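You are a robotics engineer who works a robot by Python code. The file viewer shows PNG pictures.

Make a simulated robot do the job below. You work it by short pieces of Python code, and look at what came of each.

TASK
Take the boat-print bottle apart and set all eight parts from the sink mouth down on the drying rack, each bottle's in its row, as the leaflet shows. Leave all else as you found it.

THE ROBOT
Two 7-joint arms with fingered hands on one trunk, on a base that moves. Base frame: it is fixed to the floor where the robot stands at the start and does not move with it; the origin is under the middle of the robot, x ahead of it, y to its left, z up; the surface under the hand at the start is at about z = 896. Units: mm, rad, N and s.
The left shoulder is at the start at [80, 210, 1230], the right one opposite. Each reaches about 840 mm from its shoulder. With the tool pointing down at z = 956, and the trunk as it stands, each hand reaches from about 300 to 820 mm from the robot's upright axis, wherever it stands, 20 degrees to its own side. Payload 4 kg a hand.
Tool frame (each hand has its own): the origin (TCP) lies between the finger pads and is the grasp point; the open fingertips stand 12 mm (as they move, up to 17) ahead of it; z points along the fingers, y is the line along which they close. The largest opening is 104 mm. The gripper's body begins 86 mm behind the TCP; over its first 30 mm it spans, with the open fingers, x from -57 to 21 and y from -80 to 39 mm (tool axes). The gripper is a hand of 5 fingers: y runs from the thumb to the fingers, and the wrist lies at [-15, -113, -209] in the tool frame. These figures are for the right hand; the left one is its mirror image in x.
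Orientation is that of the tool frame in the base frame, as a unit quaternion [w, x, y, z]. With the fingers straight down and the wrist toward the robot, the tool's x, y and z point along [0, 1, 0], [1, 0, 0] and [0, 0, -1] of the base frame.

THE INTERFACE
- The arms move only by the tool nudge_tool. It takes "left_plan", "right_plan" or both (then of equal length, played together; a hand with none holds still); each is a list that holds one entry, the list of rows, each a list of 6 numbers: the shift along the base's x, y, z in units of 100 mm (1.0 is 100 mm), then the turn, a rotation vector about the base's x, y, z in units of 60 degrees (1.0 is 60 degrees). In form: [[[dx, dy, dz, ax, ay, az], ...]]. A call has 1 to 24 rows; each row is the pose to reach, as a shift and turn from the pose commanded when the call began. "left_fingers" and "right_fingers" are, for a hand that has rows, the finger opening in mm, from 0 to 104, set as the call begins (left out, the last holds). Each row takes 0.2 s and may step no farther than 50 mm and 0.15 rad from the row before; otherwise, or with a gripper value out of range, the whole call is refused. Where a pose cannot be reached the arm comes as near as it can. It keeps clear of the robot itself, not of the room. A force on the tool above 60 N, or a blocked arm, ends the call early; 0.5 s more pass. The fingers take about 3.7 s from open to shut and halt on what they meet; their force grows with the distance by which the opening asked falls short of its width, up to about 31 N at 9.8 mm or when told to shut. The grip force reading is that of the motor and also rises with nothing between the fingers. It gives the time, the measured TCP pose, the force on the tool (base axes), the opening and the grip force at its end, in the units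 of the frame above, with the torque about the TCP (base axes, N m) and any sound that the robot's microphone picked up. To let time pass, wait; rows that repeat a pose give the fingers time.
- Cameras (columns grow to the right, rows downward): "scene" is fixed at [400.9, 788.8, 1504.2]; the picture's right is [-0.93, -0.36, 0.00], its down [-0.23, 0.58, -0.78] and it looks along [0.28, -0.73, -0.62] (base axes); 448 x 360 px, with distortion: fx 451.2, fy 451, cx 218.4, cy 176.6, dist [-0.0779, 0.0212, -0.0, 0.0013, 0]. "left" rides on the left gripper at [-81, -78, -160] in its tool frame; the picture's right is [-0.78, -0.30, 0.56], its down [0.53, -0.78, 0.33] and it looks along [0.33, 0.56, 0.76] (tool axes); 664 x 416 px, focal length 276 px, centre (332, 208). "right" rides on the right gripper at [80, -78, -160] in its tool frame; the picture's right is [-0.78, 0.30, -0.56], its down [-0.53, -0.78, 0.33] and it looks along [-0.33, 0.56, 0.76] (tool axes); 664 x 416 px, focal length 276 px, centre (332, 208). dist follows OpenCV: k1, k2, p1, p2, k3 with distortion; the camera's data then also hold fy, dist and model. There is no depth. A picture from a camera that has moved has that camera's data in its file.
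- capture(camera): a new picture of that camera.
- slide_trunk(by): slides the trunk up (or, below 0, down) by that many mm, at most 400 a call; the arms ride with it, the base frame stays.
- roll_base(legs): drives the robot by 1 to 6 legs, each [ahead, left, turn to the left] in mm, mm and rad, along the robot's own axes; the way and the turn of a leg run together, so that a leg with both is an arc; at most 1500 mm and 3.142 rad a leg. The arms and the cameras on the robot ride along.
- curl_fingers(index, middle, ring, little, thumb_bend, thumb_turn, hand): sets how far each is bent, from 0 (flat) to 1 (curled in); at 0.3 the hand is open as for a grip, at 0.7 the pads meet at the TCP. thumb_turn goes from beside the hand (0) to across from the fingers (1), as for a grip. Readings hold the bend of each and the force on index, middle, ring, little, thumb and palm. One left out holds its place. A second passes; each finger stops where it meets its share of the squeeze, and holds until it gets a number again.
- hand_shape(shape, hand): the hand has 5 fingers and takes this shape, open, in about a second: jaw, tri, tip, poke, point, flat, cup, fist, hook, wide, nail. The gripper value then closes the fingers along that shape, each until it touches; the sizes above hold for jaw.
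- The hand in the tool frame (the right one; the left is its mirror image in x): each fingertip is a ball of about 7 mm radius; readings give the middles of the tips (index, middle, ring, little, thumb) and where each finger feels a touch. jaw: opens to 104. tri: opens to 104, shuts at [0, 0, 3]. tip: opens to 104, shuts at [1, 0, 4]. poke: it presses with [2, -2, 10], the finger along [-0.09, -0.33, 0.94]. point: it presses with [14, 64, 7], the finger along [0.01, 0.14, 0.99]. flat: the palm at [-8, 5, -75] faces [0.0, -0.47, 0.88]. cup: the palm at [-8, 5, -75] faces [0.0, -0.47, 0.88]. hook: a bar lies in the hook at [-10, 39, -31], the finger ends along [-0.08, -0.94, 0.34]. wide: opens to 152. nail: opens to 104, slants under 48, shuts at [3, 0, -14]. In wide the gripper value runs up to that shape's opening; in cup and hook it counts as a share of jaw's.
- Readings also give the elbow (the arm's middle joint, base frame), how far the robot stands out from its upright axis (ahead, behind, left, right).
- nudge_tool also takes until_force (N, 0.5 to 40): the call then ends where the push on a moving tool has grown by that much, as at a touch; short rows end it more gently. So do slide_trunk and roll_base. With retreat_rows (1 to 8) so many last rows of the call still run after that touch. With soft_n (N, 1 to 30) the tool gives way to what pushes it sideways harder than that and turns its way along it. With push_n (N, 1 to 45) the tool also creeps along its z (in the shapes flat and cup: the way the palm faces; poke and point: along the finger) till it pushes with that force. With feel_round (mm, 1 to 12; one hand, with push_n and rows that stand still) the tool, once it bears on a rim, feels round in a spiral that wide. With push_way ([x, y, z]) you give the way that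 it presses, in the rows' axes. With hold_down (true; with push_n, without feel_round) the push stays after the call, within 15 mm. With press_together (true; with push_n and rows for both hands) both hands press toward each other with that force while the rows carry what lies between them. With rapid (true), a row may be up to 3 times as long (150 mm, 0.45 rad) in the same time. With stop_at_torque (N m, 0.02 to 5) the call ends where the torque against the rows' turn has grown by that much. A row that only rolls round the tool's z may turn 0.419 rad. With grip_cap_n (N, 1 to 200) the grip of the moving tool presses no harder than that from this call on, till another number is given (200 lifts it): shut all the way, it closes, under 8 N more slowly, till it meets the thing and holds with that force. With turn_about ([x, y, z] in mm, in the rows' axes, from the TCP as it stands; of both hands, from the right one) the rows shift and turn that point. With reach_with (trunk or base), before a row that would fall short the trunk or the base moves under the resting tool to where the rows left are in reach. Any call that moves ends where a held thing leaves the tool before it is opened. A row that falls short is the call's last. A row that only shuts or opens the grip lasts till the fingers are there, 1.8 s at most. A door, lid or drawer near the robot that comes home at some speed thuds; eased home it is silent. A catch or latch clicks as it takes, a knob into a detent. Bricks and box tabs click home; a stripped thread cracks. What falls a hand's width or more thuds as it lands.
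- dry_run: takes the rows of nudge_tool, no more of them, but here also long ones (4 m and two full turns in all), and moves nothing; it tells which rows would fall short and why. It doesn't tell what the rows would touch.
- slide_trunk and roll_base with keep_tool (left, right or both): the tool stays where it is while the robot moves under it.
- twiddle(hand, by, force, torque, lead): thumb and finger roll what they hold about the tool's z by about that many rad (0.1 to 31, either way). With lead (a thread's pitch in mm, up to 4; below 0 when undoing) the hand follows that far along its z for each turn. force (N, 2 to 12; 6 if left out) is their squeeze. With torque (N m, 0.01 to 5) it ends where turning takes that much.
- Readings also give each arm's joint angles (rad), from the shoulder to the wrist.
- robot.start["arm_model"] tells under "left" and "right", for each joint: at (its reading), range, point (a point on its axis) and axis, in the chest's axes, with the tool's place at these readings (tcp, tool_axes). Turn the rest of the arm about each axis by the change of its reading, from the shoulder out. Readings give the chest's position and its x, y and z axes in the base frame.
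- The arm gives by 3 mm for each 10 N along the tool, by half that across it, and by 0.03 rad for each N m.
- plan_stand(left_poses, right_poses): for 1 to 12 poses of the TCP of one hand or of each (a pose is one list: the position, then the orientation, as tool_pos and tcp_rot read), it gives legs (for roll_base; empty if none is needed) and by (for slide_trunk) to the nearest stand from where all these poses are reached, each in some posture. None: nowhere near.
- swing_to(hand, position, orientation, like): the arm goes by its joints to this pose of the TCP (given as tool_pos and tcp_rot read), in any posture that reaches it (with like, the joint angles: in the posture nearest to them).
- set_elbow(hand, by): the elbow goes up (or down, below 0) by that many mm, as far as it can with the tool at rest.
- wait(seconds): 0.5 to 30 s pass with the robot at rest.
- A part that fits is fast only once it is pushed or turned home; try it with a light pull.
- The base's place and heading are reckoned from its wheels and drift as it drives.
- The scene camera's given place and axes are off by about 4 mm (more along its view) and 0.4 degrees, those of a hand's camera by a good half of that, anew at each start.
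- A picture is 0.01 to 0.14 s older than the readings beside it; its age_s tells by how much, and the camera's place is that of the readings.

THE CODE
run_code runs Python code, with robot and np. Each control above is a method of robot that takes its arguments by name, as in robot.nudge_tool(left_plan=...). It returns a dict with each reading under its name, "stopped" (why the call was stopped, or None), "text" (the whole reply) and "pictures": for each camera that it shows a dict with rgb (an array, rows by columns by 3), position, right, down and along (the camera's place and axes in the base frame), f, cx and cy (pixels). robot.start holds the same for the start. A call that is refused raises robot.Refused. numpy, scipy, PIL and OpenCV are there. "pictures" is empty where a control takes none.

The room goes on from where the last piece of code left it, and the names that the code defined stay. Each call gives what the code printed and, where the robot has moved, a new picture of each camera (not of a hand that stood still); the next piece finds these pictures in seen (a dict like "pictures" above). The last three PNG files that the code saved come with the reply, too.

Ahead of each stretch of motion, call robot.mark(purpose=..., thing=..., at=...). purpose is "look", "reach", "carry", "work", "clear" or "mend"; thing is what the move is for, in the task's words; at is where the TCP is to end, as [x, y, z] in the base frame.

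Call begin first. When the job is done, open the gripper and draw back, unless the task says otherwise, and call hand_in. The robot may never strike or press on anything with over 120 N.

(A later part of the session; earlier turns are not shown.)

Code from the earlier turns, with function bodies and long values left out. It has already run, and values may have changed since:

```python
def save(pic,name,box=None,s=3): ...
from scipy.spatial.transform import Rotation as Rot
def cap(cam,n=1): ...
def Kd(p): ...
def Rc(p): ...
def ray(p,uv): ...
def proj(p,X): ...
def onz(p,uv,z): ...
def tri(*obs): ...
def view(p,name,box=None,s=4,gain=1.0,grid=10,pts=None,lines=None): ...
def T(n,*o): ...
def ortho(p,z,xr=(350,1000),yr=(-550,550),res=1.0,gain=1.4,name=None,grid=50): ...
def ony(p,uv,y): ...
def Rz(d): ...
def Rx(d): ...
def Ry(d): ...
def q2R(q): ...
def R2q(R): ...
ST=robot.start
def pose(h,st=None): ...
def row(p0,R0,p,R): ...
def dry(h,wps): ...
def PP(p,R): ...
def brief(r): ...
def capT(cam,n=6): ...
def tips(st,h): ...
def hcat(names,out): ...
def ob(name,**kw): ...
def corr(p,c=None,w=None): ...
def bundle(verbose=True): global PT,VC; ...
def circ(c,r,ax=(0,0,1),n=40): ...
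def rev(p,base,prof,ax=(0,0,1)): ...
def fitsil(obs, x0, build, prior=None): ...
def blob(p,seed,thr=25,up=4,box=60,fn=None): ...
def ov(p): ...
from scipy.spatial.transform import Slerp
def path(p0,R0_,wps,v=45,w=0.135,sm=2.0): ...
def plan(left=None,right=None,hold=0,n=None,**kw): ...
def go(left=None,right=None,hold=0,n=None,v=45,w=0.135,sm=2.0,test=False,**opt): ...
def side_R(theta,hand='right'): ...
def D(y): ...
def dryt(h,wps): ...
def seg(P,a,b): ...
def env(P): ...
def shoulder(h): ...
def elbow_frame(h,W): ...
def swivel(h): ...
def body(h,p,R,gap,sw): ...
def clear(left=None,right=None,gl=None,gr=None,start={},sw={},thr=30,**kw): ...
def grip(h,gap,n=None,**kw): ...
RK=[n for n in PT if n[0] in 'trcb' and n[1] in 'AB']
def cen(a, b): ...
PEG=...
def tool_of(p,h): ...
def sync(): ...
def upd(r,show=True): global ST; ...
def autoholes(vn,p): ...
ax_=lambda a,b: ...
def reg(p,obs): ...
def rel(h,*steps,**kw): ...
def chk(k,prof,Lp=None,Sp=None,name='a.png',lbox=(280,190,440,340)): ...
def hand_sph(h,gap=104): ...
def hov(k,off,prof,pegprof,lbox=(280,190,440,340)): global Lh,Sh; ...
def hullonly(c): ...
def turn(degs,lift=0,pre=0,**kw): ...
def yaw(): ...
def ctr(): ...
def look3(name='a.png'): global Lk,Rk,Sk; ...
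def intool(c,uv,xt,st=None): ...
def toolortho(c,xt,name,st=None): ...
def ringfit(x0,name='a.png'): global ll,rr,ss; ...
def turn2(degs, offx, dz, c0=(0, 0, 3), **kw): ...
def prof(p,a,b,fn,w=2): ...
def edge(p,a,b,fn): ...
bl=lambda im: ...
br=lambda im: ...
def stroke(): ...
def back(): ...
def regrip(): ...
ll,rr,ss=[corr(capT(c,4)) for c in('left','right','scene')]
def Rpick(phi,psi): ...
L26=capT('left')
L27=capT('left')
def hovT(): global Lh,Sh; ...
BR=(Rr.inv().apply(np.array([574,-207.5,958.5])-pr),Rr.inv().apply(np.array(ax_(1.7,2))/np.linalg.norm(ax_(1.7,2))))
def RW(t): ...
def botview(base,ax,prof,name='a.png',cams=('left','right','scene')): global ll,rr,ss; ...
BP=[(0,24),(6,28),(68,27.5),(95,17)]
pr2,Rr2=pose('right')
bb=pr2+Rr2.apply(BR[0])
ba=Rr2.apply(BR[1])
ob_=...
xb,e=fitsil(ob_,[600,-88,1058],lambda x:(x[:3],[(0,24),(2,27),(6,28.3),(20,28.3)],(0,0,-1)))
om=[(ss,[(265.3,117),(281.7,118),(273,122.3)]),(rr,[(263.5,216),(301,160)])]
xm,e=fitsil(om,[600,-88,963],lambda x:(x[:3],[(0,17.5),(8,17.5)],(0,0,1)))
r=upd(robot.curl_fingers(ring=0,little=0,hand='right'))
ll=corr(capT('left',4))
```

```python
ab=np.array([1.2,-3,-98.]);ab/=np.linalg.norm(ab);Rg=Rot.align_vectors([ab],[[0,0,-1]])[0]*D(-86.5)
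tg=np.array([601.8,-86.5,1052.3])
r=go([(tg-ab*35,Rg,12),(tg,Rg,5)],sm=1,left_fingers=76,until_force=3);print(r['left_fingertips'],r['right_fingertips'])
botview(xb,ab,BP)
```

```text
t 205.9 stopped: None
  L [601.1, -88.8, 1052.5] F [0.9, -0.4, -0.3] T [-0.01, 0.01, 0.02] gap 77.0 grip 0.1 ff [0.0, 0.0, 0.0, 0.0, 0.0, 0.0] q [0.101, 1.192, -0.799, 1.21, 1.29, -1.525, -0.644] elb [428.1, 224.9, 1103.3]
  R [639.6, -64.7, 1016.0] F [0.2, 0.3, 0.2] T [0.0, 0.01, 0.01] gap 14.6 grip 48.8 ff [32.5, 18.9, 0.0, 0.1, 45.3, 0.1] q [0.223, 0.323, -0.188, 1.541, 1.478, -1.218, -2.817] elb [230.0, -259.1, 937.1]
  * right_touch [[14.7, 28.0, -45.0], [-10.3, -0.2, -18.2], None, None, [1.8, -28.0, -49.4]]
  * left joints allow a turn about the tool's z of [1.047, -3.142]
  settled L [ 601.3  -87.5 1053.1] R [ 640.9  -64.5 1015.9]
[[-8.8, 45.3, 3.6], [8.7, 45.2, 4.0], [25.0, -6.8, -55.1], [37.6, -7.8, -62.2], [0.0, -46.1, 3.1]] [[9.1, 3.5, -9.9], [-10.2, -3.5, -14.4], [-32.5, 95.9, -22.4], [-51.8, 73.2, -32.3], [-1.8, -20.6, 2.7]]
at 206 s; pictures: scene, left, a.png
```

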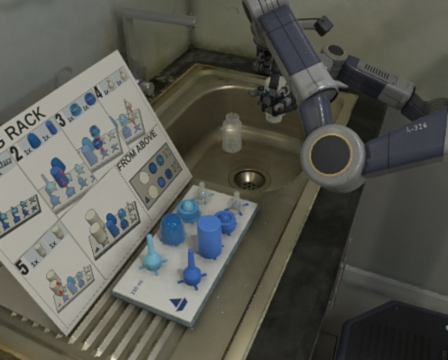

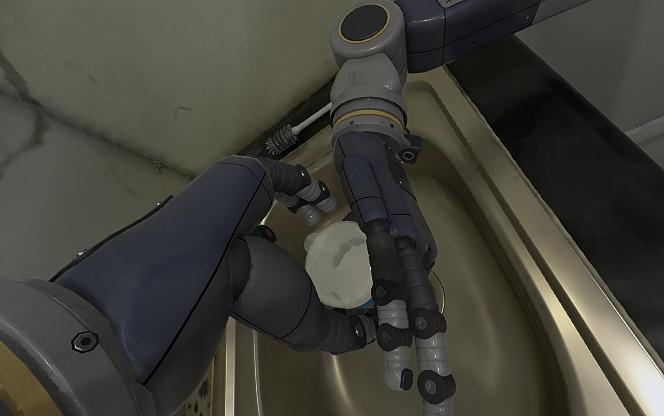

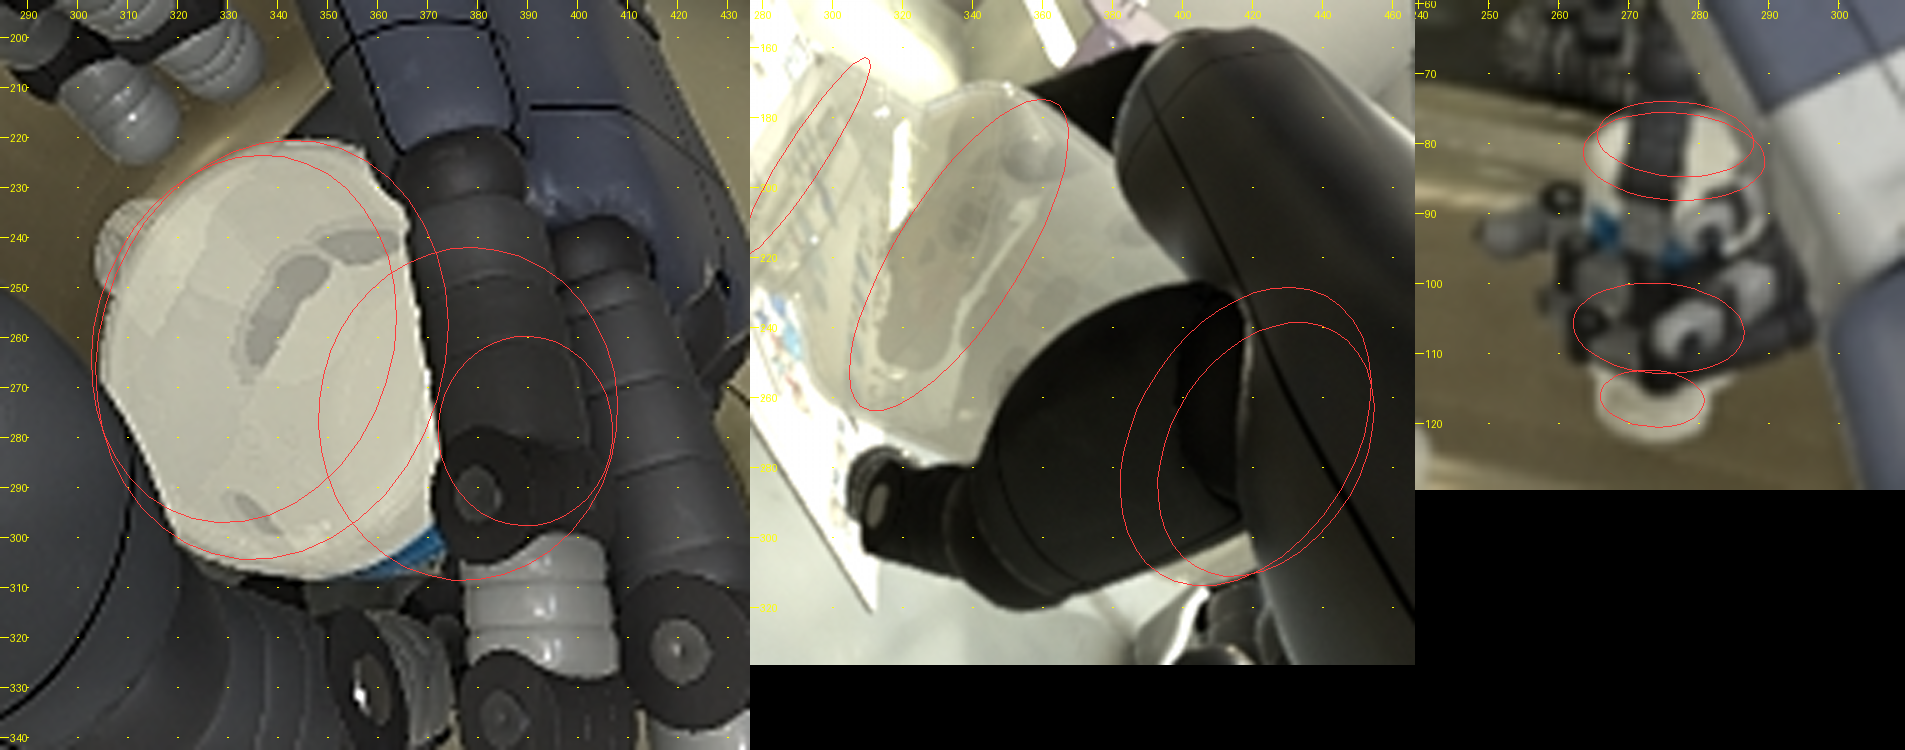

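```python
r=upd(robot.nudge_tool(left_plan=[[[0,.01,-.015,0,0,0]]*7],left_fingers=0,grip_cap_n=14))
if r['left_grip_force']<9: r=grip('left',0,n=1)
print(r['left_fingertips'])
```

```text
t 207.8 stopped: None
  L [600.4, -87.6, 1051.6] F [-0.7, -0.2, 0.3] T [-0.04, -0.03, 0.0] gap 48.4 grip 13.9 ff [6.2, 7.5, 0.0, 0.1, 13.3, 0.0] q [0.105, 1.187, -0.799, 1.213, 1.288, -1.524, -0.646] elb [422.5, 224.5, 1105.1]
  R [639.7, -64.6, 1016.0] F [0.6, 0.3, 0.0] T [-0.01, 0.03, -0.01] gap 14.6 grip 48.9 ff [32.9, 19.0, 0.0, 0.1, 45.3, 0.1] q [0.222, 0.323, -0.188, 1.541, 1.477, -1.218, -2.815] elb [230.0, -259.1, 937.1]
  * left_mean force [0.0, -0.25, -0.08]
  * left_touch [[-6.6, 27.5, 3.9], [7.8, 25.9, 4.4], None, None, [1.1, -29.9, 3.0]]
  * right_mean force [0.11, 0.21, -0.15]
  * right_touch [[14.6, 28.1, -45.5], [-9.8, -0.5, -17.6], None, None, [0.6, -28.5, -49.2]]
  * left joints allow a turn about the tool's z of [1.047, -3.142]
  settled L [ 601.2  -86.1 1050.4] R [ 640.9  -64.5 1016. ]
[[-9.3, 30.7, 4.0], [8.9, 30.0, 3.8], [25.1, -7.7, -60.1], [35.4, -8.4, -66.1], [-0.4, -34.5, 2.7]]
at 208 s; pictures: scene, left
```

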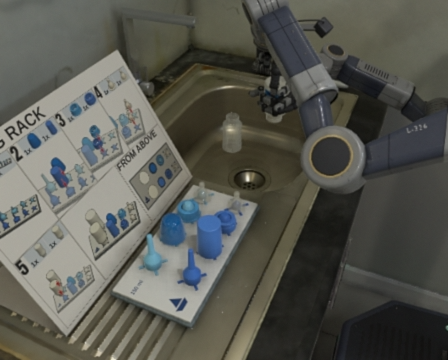

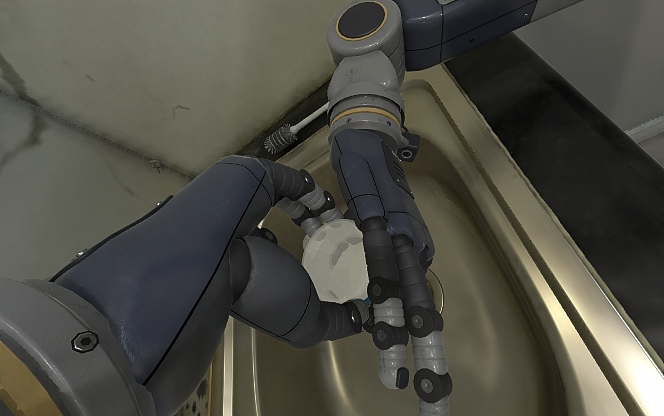

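```python
robot.mark(purpose='clear',thing='boat-print bottle, handed to the left hand',at=[640,-65,1016])
r=upd(robot.curl_fingers(index=.25,middle=.25,thumb_bend=.3,hand='right'));print(r['right_bend'],r['right_fingertips'],r['left_fingertips'])
botview(xb,ab,BP)
```

```text
t 209.1 stopped: None
  L [600.5, -87.5, 1051.7] F [0.0, 0.7, 0.3] T [0.02, 0.02, -0.01] gap 48.1 grip 14.0 ff [6.1, 7.6, 0.0, 0.0, 13.5, 0.0] q [0.105, 1.187, -0.801, 1.213, 1.288, -1.525, -0.646] elb [424.5, 224.5, 1106.5]
  R [639.6, -64.7, 1016.0] F [-0.8, -0.3, -0.3] T [0.03, -0.03, 0.01] gap 88.8 grip 0.0 ff [0.0, 0.0, 0.1, 0.0, 0.0, 0.0] q [0.223, 0.323, -0.188, 1.541, 1.478, -1.218, -2.817] elb [230.0, -259.1, 937.1]
  * left_mean force [-0.06, -0.14, -0.18]
  * left_touch [[-6.3, 27.0, 3.9], [8.0, 25.7, 3.6], None, None, [1.1, -29.5, 3.1]]
  * right_mean force [-0.21, 0.06, 0.09]
  settled L [ 601.3  -86.1 1050.5] R [ 640.9  -64.5 1016. ]
[0.43, 0.32, 0.01, 0.01, 0.26, 0.97] [[5.9, 43.3, 2.6], [-11.2, 57.1, 5.2], [-32.5, 96.7, -24.0], [-53.8, 76.4, -35.8], [0.0, -60.7, 1.5]] [[-9.3, 30.7, 4.0], [8.9, 30.0, 3.8], [24.6, -5.0, -64.0], [37.0, -4.3, -70.9], [-0.4, -34.5, 2.7]]
at 209 s; pictures: scene, right, a.png
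```

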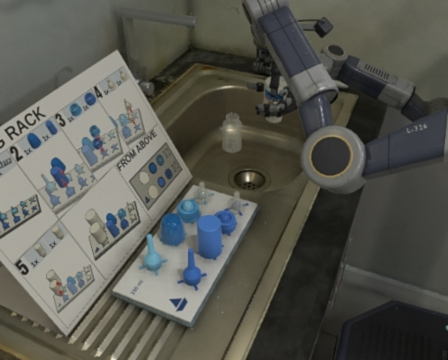

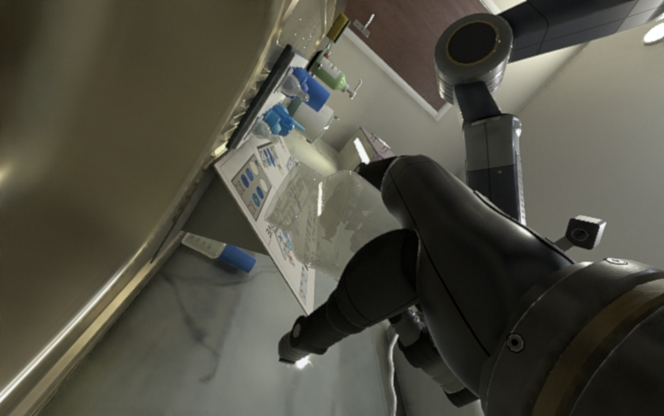

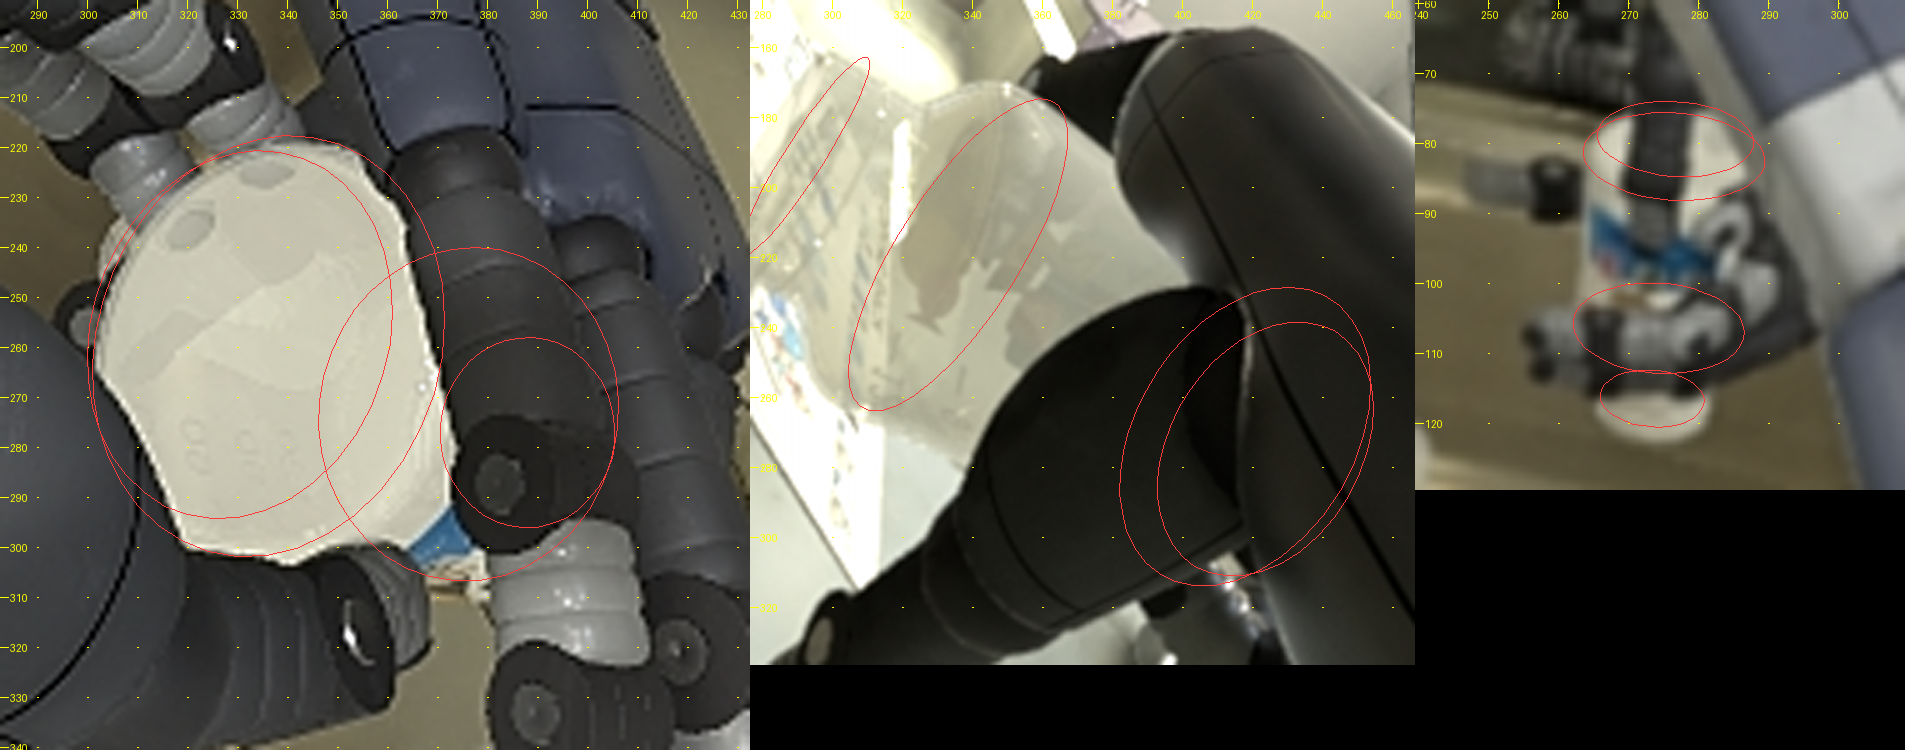

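```python
def zat(c,uv,xy):
    o,v=ray(c,uv);t=((np.array(xy)-o[:2])@v[:2])/(v[:2]@v[:2]);return o+t*v
print(zat(VC['S'],(190,249.7),PEG['bA']),zat(VC['S'],(149,234.7),PEG['bB']))
l26,l27=corr(L26),corr(L27)
m2,e=tri((l26,(556.5,96)),(VC['L2'],(332,129.8)),(VC['S'],(232,116)),(VC['R1'],(275,171)));print(m2,e)
B2=[(0,24),(6,27.8),(78,27.8),(91,18),(108,17.5)]
view(l26,'b.png',(450,65,600,215),5,1.7,lines=rev(l26,[*m2[:2],741.5],B2));view(VC['L2'],'c.png',(300,100,410,210),6.8,1.7,lines=rev(VC['L2'],[*m2[:2],741.5],B2));hcat(['b.png','c.png'],'a.png')
p,R=pose('left');pr,Rr=pose('right');zt=Rr.apply([0,0,1]);yt=Rr.apply([0,1,0]);zt[2]=0;yt[2]=0
Rb=Rz(60)*Rot.align_vectors([[0,0,-1]],[ab])[0]*R
Lw=[(p+zt*15+[0,0,2],R,10),(p+zt*50-yt*5+[0,0,20],R,20),((650,30,1115),Rz(15)*R),((615,330,1115),Rb),((612,361,1092),Rb,22)]
Rw=[(pr-zt*13,Rr,9),(pr-zt*45+yt*3+[0,0,5],Rr,18),((650,-200,1040),Slerp([0,1],Rot.concatenate([Rr,D(10)]))(.5)),((750,-240,960),D(10)),((753,-240,905),D(10),28)]
clear(Lw,Rw,gr=100,thr=45,w=.145);go(Lw,Rw,test=True,w=.145)
```

```text
[610.5 362.  979.5] [684.1 357.5 980.9]
[ 752.9 -239.2  849.5] [0.3 0.8 0.2 1.1]
clear: {('right', 'counter'): (15, 'tip', 1.0), 'LR': (8, 'tip/thumb0', 0.0)} swivel {'left': 43, 'right': 3}
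24 rows; ['every row is in reach']
at 209 s; pictures: scene, a.png
```

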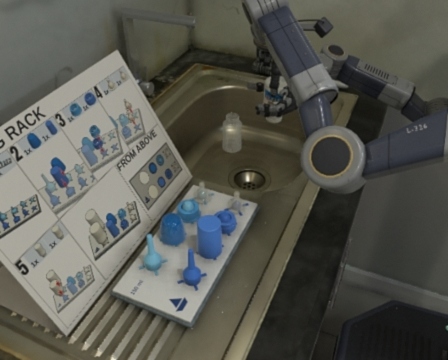

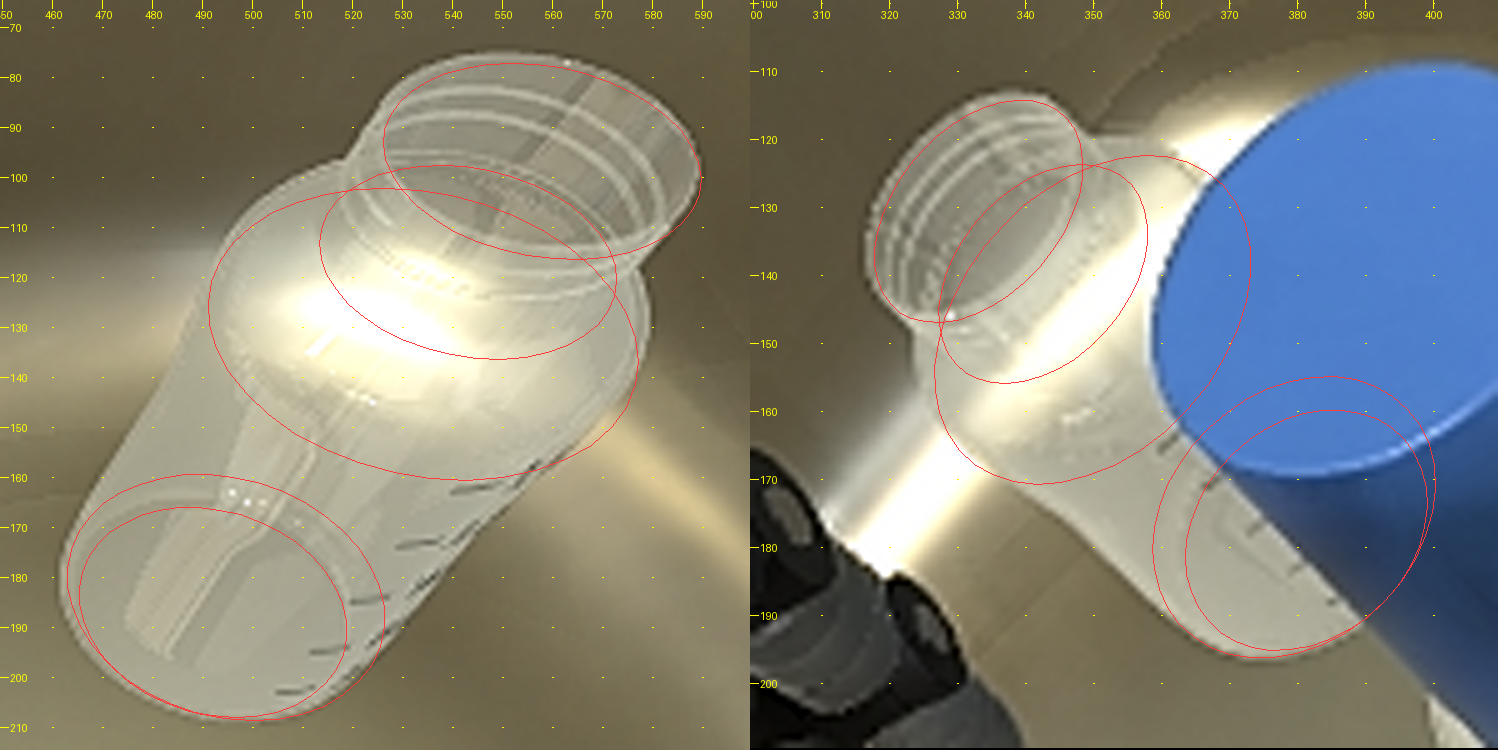

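```python
import inspect
print(Lw); print(Rw)
print(pose('left'),pose('right'))
```

```text
[(array([ 614.3,  -78.6, 1052.5]), Rotation.from_matrix(array([[ 1. ,  0.1,  0. ],
                            [ 0.1, -1. , -0. ],
                            [ 0. ,  0. , -1. ]])), 10), (array([ 647.2,  -65.7, 1070.5]), Rotation.from_matrix(array([[ 1. ,  0.1,  0. ],
                            [ 0.1, -1. , -0. ],
                            [ 0. ,  0. , -1. ]])), 20), ((650, 30, 1115), Rotation.from_matrix(array([[ 0.9,  0.3,  0. ],
                            [ 0.3, -0.9, -0. ],
                            [ 0. ,  0. , -1. ]]))), ((615, 330, 1115), Rotation.from_matrix(array([[ 0.4,  0.9,  0. ],
                            [ 0.9, -0.4, -0. ],
                            [-0. ,  0. , -1. ]]))), ((612, 361, 1092), Rotation.from_matrix(array([[ 0.4,  0.9,  0. ],
                            [ 0.9, -0.4, -0. ],
                            [-0. ,  0. , -1. ]])), 22)]
[(array([ 629.6,  -71. , 1016. ]), Rotation.from_matrix(array([[-0. , -0.5,  0.9],
                            [-0. ,  0.9,  0.5],
                            [-1. , -0. , -0. ]])), 9), (array([ 600.3,  -84.2, 1021. ]), Rotation.from_matrix(array([[-0. , -0.5,  0.9],
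                            [-0. ,  0.9,  0.5],
                            [-1. , -0. , -0. ]])), 18), ((650, -200, 1040), Rotation.from_matrix(array([[-0.5,  0.4,  0.8],
                            [ 0.5,  0.8, -0. ],
                            [-0.6,  0.4, -0.7]]))), ((750, -240, 960), Rotation.from_matrix(array([[-0.2,  1. ,  0. ],
                            [ 1. ,  0.2,  0. ],
                            [ 0. ,  0. , -1. ]]))), ((753, -240, 905), Rotation.from_matrix(array([[-0.2,  1. ,  0. ],
                            [ 1. ,  0.2,  0. ],
                            [ 0. ,  0. , -1. ]])), 28)]
(array([ 601.3,  -86.1, 1050.5]), Rotation.from_matrix(array([[ 1. ,  0.1,  0. ],
                            [ 0.1, -1. , -0. ],
                            [ 0. ,  0. , -1. ]]))) (array([ 640.9,  -64.5, 1016. ]), Rotation.from_matrix(array([[-0. , -0.5,  0.9],
                            [-0. ,  0.9,  0.5],
                            [-1. , -0. , -0. ]])))
at 209 s; pictures: none, as the robot has not moved
```

```python
a,b,c=[capT(k,3) for k in('left','right','scene')]
view(a,'a.png',None,1.6,1.3,grid=0);view(b,'b.png',None,1.6,1.3,grid=0);view(c,'c.png',None,2.4,1.3,grid=0)
print(ST['text'] if 'text' in ST else ST)
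```

```text
clock: 209.1
left_tool_pos: [600.5, -87.5, 1051.7]
left_tcp_rot: [0.017, 0.999, 0.034, 0.006]
left_ft_force: [0.0, 0.7, 0.3]
left_mean force: [-0.06, -0.14, -0.18]
left_ft_torque: [0.02, 0.02, -0.01]
left_finger_gap: 48.1
left_grip_force: 14.0
left_shape: tri
left_bend: [0.51, 0.52, 1.0, 1.0, 0.5, 1.0]
left_finger forces: [6.1, 7.6, 0.0, 0.0, 13.5, 0.0]
left_fingertips: [[-9.3, 30.7, 4.0], [8.9, 30.0, 3.8], [24.6, -5.0, -64.0], [37.0, -4.3, -70.9], [-0.4, -34.5, 2.7]]
left_touch: [[-6.3, 27.0, 3.9], [8.0, 25.7, 3.6], -, -, [1.1, -29.5, 3.1]]
left_joint angles: [0.105, 1.187, -0.801, 1.213, 1.288, -1.525, -0.646]
left_elbow: [424.5, 224.5, 1106.5]
right_tool_pos: [639.6, -64.7, 1016.0]
right_tcp_rot: [0.673, -0.192, 0.694, 0.171]
right_ft_force: [-0.8, -0.3, -0.3]
right_mean force: [-0.21, 0.06, 0.09]
right_ft_torque: [0.03, -0.03, 0.01]
right_finger_gap: 88.8
right_grip_force: 0.0
right_shape: fingers
right_bend: [0.43, 0.32, 0.01, 0.01, 0.26, 0.97]
right_finger forces: [0.0, 0.0, 0.1, 0.0, 0.0, 0.0]
right_fingertips: [[5.9, 43.3, 2.6], [-11.2, 57.1, 5.2], [-32.5, 96.7, -24.0], [-53.8, 76.4, -35.8], [0.0, -60.7, 1.5]]
right_joint angles: [0.223, 0.323, -0.188, 1.541, 1.478, -1.218, -2.817]
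right_elbow: [230.0, -259.1, 937.1]
trunk travel left (down, up): [-605.0, 235.0]
robot x, y, heading: [78.4, -31.1, -0.001]
stands out: [605.0, 270.0, 326.0, 288.0]
chest position: [79.2, -30.8, 1229.6]
chest axes: [[1.0, 0.0006, -0.0029], [-0.0006, 1.0, 0.0002], [0.0029, -0.0002, 1.0]]
at 209 s; pictures: a.png, b.png, c.png
```

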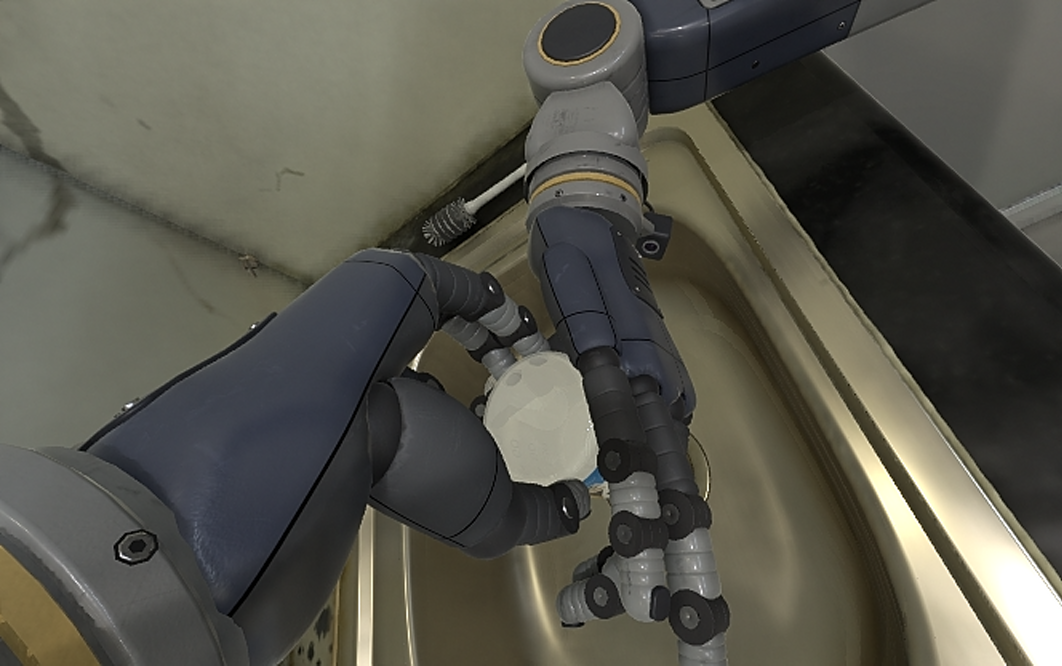

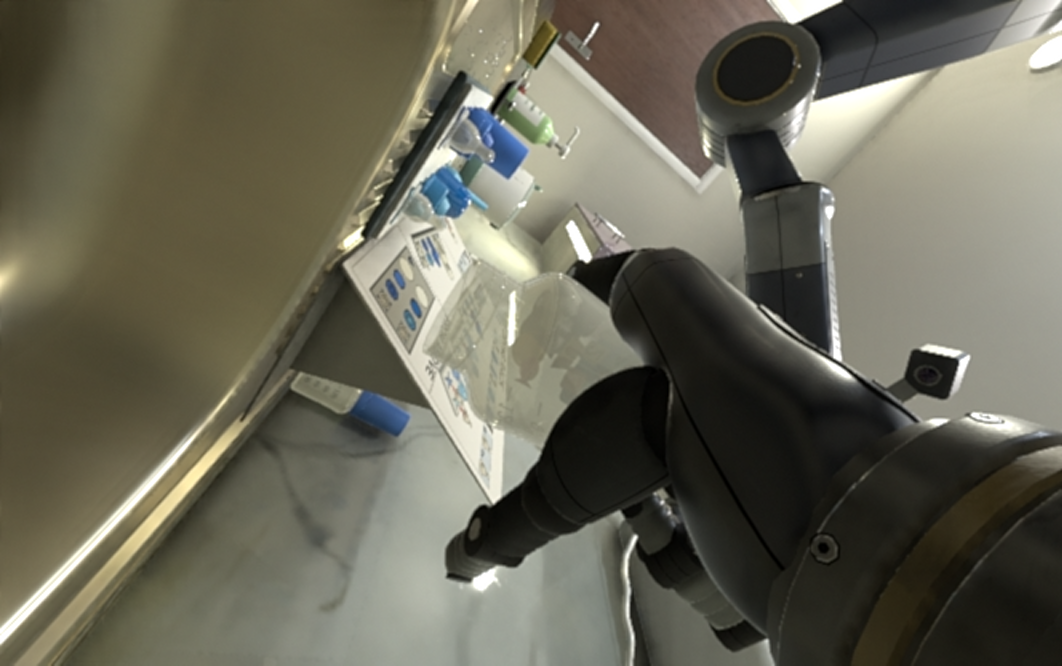

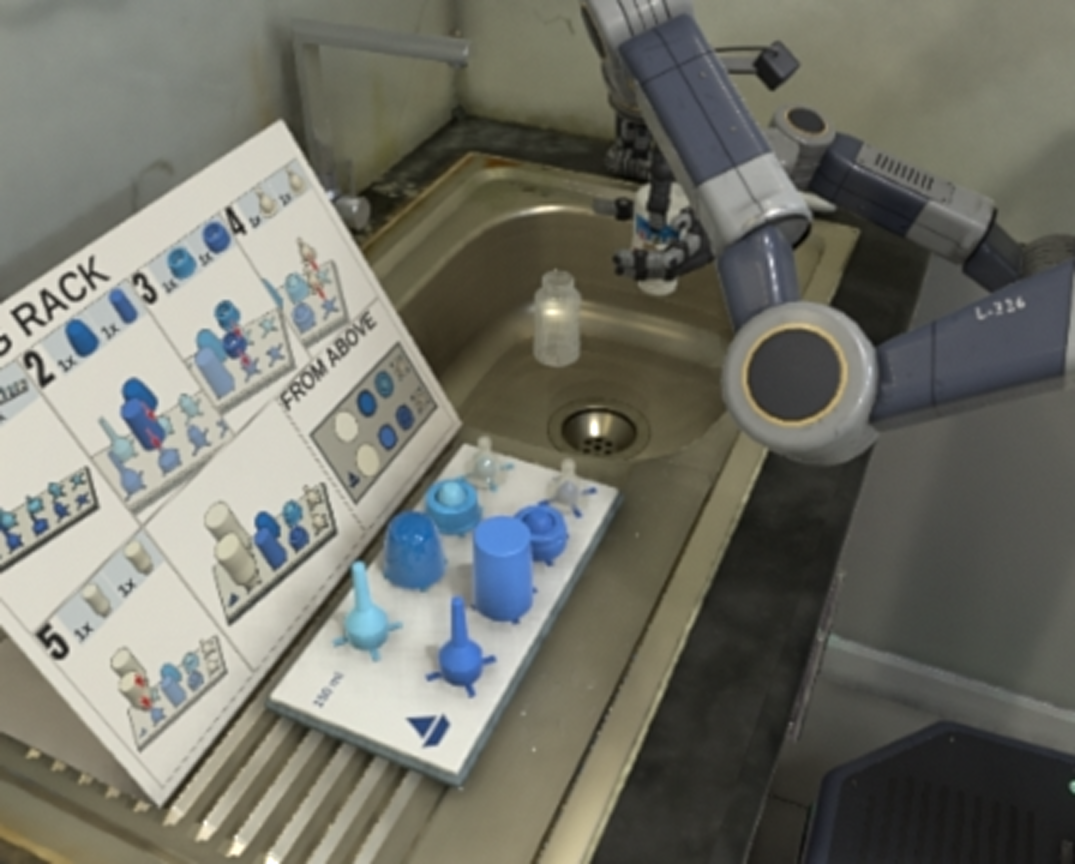

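```python
Rw2=Rw[:3]+[((745,-238,985),D(10)),((751,-240,945),D(10),28)]
clear(Lw,Rw2,w=.145)
go(Lw,Rw2,w=.145,test=True)
robot.mark(purpose='carry',thing='boat-print bottle',at=[612,361,1002])
r=go(Lw,Rw2,w=.145)
print(r['text'] if isinstance(r,dict) else ST['text'])
```

```text
clear: {('right', 'counter'): (22, 'cam', 0.18), 'LR': (8, 'thumb/tip', 0.12)} swivel {'left': 43, 'right': 3}
23 rows; ['every row is in reach']
t 214.7 stopped: None
  L [610.6, 359.6, 1094.2] F [0.1, 0.7, 0.3] T [-0.01, 0.02, 0.05] gap 47.7 grip 14.1 ff [6.5, 7.5, 0.0, 0.0, 14.0, 0.1] q [0.962, 1.148, -0.583, 1.381, 1.098, -1.735, -0.44] elb [302.0, 405.0, 1092.9]
  R [750.5, -239.8, 945.2] F [-0.5, -0.2, 0.0] T [-0.02, -0.01, -0.03] gap 109.0 grip 0.0 ff [0.1, 0.1, 0.0, 0.0, 0.0, 0.0] q [0.08, 0.864, -0.009, 1.114, 0.159, -1.344, -0.234] elb [367.6, -256.9, 1022.8]
  * left_touch [[-6.8, 27.5, 3.2], [7.9, 26.2, 4.1], None, None, [-0.2, -30.0, 2.7]]
  * left joints allow a turn about the tool's z of [1.222, -2.269]
  * right joints allow a turn about the tool's z of [1.745, -1.047]
  settled L [ 612.4  360.6 1092.8] R [ 749.9 -240.2  945.8]
clock: 214.7
left_tool_pos: [610.6, 359.6, 1094.2]
left_tcp_rot: [0.002, 0.849, 0.529, -0.001]
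left_ft_force: [0.1, 0.7, 0.3]
left_ft_torque: [-0.01, 0.02, 0.05]
left_finger_gap: 47.7
left_grip_force: 14.1
left_shape: tri
left_bend: [0.51, 0.52, 1.0, 1.0, 0.52, 1.0]
left_finger forces: [6.5, 7.5, 0.0, 0.0, 14.0, 0.1]
left_fingertips: [[-9.3, 30.7, 4.0], [8.9, 30.0, 3.8], [24.6, -5.0, -64.0], [37.0, -4.3, -70.9], [-0.6, -35.2, 3.3]]
left_touch: [[-6.8, 27.5, 3.2], [7.9, 26.2, 4.1], -, -, [-0.2, -30.0, 2.7]]
left_joint angles: [0.962, 1.148, -0.583, 1.381, 1.098, -1.735, -0.44]
left_elbow: [302.0, 405.0, 1092.9]
right_tool_pos: [750.5, -239.8, 945.2]
right_tcp_rot: [0.001, 0.642, 0.767, 0.0]
right_ft_force: [-0.5, -0.2, 0.0]
right_ft_torque: [-0.02, -0.01, -0.03]
right_finger_gap: 109.0
right_grip_force: 0.0
right_shape: fingers
right_bend: [0.26, 0.25, 0.01, 0.01, 0.34, 0.98]
right_finger forces: [0.1, 0.1, 0.0, 0.0, 0.0, 0.0]
right_fingertips: [[6.4, 64.3, 0.7], [-10.3, 67.9, 3.1], [-32.5, 96.7, -24.0], [-53.8, 76.4, -35.8], [0.0, -60.7, 1.5]]
right_joint angles: [0.08, 0.864, -0.009, 1.114, 0.159, -1.344, -0.234]
right_elbow: [367.6, -256.9, 1022.8]
left joints allow a turn about the tool's z of: [1.222, -2.269]
right joints allow a turn about the tool's z of: [1.745, -1.047]
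trunk travel left (down, up): [-605.0, 235.0]
robot x, y, heading: [78.4, -31.1, -0.001]
stands out: [786.0, 270.0, 503.0, 287.0]
chest position: [79.7, -28.7, 1228.7]
chest axes: [[1.0, 0.0006, -0.0031], [-0.0006, 1.0, -0.0008], [0.0031, 0.0008, 1.0]]
at 215 s; pictures: scene, right, left
```

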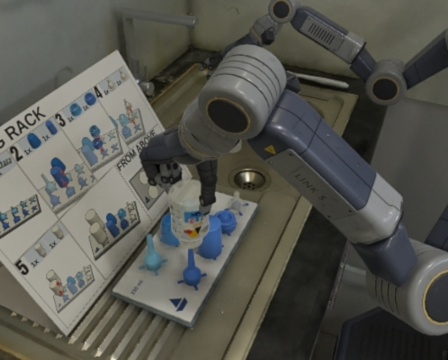

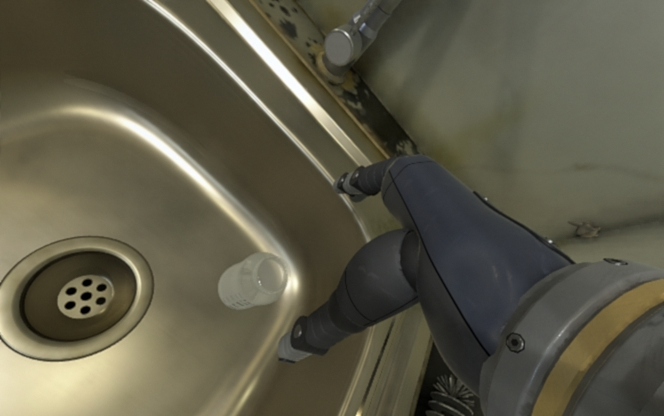

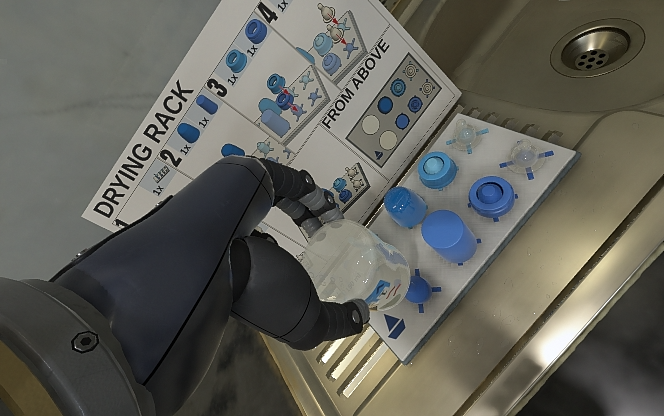

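```python
print(BP)
p,R=pose('left');print(p,R.as_matrix().round(3))
Lh=capT('left');Sh=capT('scene')
base=p+R.apply([0,-1.5,-6.5]);ax=np.array([0,0,-1.])
print(base)
pegp=[(0,15),(8,15),(20,11),(26,4),(68,3)]
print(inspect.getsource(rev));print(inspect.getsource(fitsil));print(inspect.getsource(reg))
c=corr(Lh);view(c,'b.png',(290,200,460,350),6,1.6,lines=rev(c,base,BP,ax),pts=[proj(c,PT[n]) for n in RK]+[proj(c,[*PEG['bA'],980])])
view(c,'d.png',(290,200,460,350),6,1.6)
c=corr(Sh);view(c,'c.png',(140,165,235,300),7,1.6,lines=rev(c,base,BP,ax),pts=[proj(c,PT[n]) for n in RK]+[proj(c,[*PEG['bA'],980])]);view(c,'e.png',(140,165,235,300),7,1.6)
hcat(['b.png','c.png'],'a.png');hcat(['d.png','e.png'],'f.png')
import os
for f in('b','c','d','e'):os.remove(f+'.png')
```

```text
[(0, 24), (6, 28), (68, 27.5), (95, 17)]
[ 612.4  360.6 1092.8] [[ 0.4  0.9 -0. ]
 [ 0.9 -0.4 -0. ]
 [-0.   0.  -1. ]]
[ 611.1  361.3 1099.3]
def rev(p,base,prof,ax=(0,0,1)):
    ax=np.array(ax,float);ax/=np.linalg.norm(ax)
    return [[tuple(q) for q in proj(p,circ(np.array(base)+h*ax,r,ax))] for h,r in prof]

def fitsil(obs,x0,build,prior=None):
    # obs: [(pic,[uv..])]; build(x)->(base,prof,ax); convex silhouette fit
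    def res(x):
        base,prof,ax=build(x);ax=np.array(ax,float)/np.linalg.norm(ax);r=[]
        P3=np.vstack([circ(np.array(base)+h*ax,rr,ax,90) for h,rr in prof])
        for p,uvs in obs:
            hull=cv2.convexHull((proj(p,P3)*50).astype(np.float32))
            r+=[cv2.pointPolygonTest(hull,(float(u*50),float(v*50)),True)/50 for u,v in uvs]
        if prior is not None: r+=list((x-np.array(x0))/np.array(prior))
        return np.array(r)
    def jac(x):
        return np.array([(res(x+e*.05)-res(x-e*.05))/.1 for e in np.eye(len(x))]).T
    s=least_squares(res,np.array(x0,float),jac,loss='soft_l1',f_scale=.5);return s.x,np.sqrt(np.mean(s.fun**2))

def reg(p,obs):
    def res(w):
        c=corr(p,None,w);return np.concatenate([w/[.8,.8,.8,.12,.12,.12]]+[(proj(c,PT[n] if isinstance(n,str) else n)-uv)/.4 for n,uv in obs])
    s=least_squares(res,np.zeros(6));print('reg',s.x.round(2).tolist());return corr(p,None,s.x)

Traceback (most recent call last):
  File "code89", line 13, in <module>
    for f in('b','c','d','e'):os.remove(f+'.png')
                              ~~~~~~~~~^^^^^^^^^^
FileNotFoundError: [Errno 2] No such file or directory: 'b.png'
at 215 s; pictures: a.png, f.png
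```

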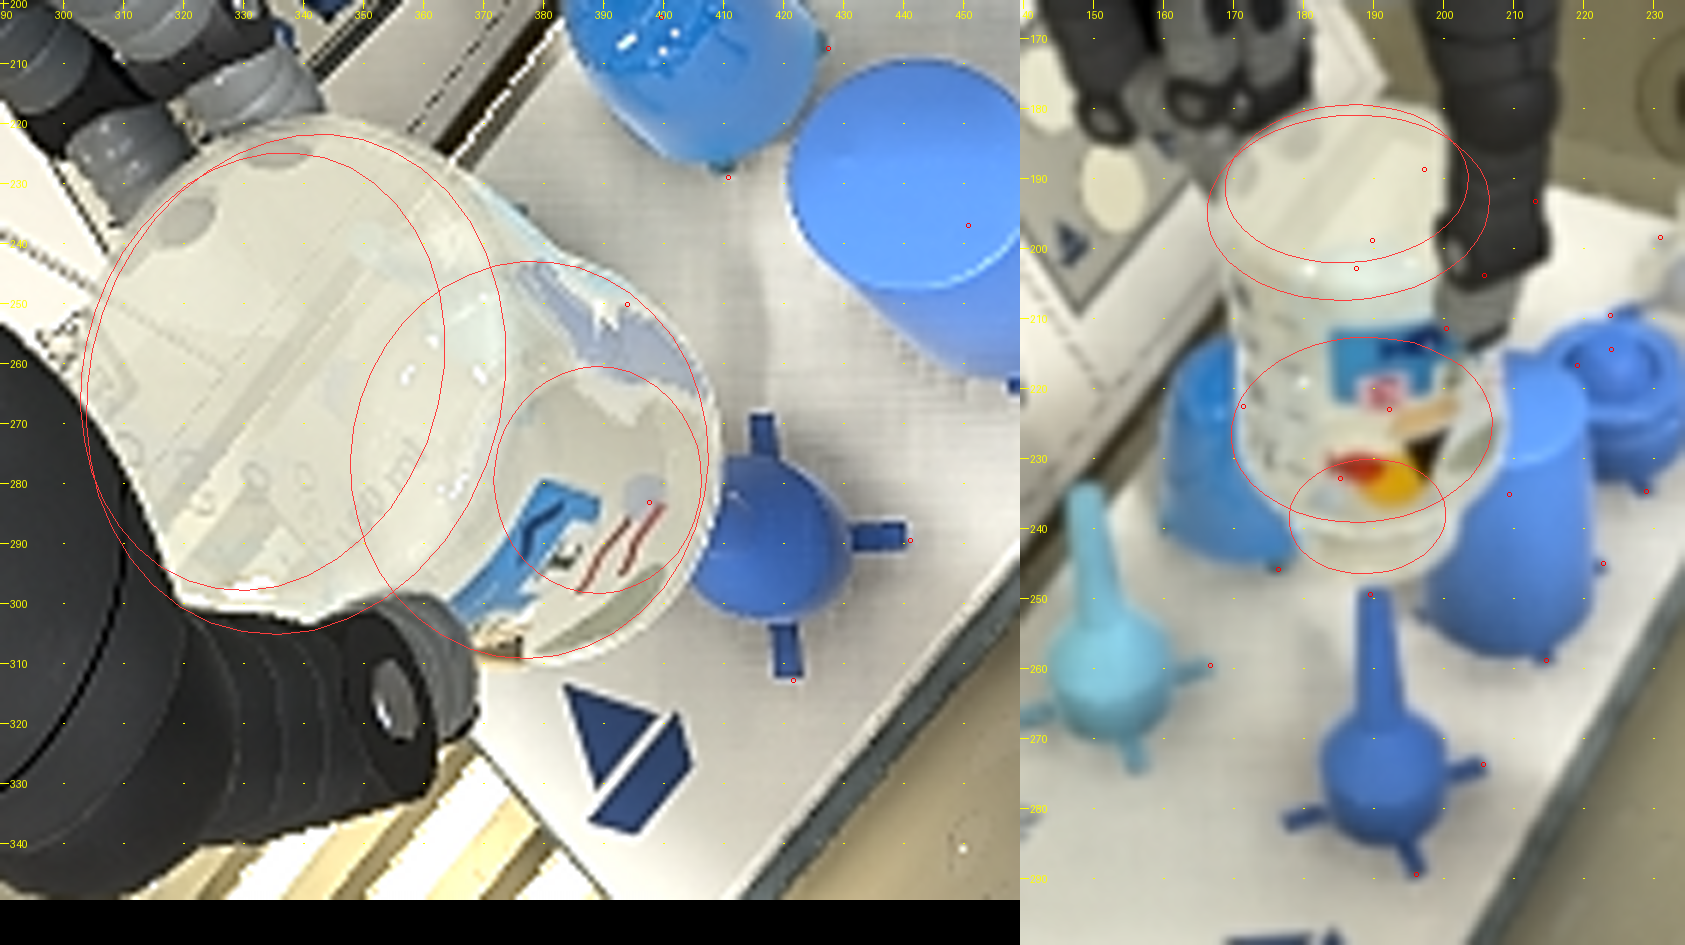

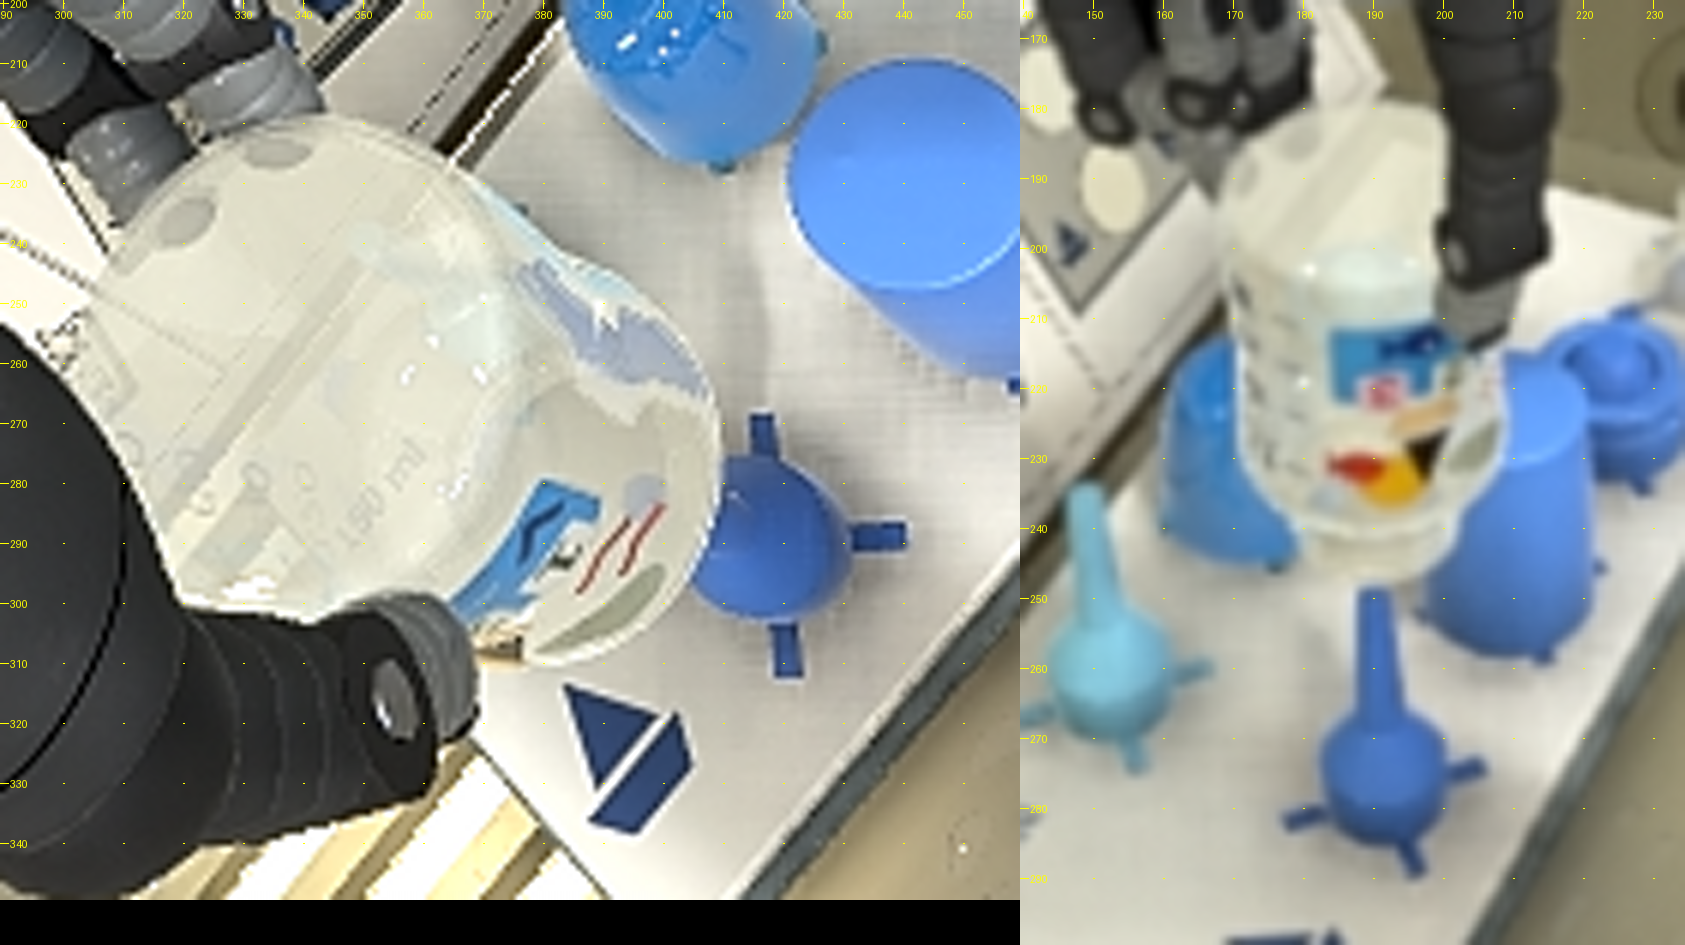

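```python
robot.mark(purpose='carry',thing='boat-print bottle',at=[613.3,362.4,1002])
rel('left',([0.9,1.8,-15],12),([0.9,1.8,-58],16),sm=1.0)
Lm=capT('left',3);Sm=capT('scene',4)
p,R=pose('left');base=p+R.apply([0,-1.5,-6.5])+[-.5,-.5,0];BP2=[(0,25),(6,28.5),(69,28.5),(83,17.5),(96,17.5)]
c=corr(Lm);view(c,'b.png',(290,200,460,350),6,1.6,lines=rev(c,base,BP2,ax),pts=[proj(c,PT[n]) for n in RK]+[proj(c,[*PEG['bA'],980])])
c=corr(Sm);view(c,'c.png',(150,205,230,300),10,1.5,lines=rev(c,base,BP2,ax),pts=[proj(c,PT[n]) for n in RK]);hcat(['b.png','c.png'],'a.png');print(base)
```

```text
t 216.1 stopped: None
  L [610.9, 361.2, 1033.7] F [0.1, 0.4, -0.3] T [-0.01, 0.02, -0.02] gap 47.7 grip 13.5 ff [6.5, 7.6, 0.1, 0.0, 13.9, 0.1] q [0.997, 1.016, -0.644, 1.401, 1.049, -1.641, -0.51] elb [282.1, 395.8, 1058.7]
  R [750.5, -239.8, 945.2] F [0.0, 0.7, 0.2] T [0.01, -0.02, 0.02] gap 109.2 grip 0.0 ff [0.0, 0.0, 0.0, 0.0, 0.0, 0.0] q [0.08, 0.866, -0.009, 1.114, 0.159, -1.347, -0.234] elb [367.6, -256.9, 1022.8]
  * left_touch [[-7.5, 26.6, 3.5], [8.0, 25.9, 4.0], None, None, [0.2, -30.1, 2.7]]
  * left joints allow a turn about the tool's z of [1.396, -1.571]
  settled L [ 610.9  362.1 1032.9] R [ 750.  -240.3  945.7]
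[ 609.   362.3 1039.4]
at 216 s; pictures: scene, left, a.png
```

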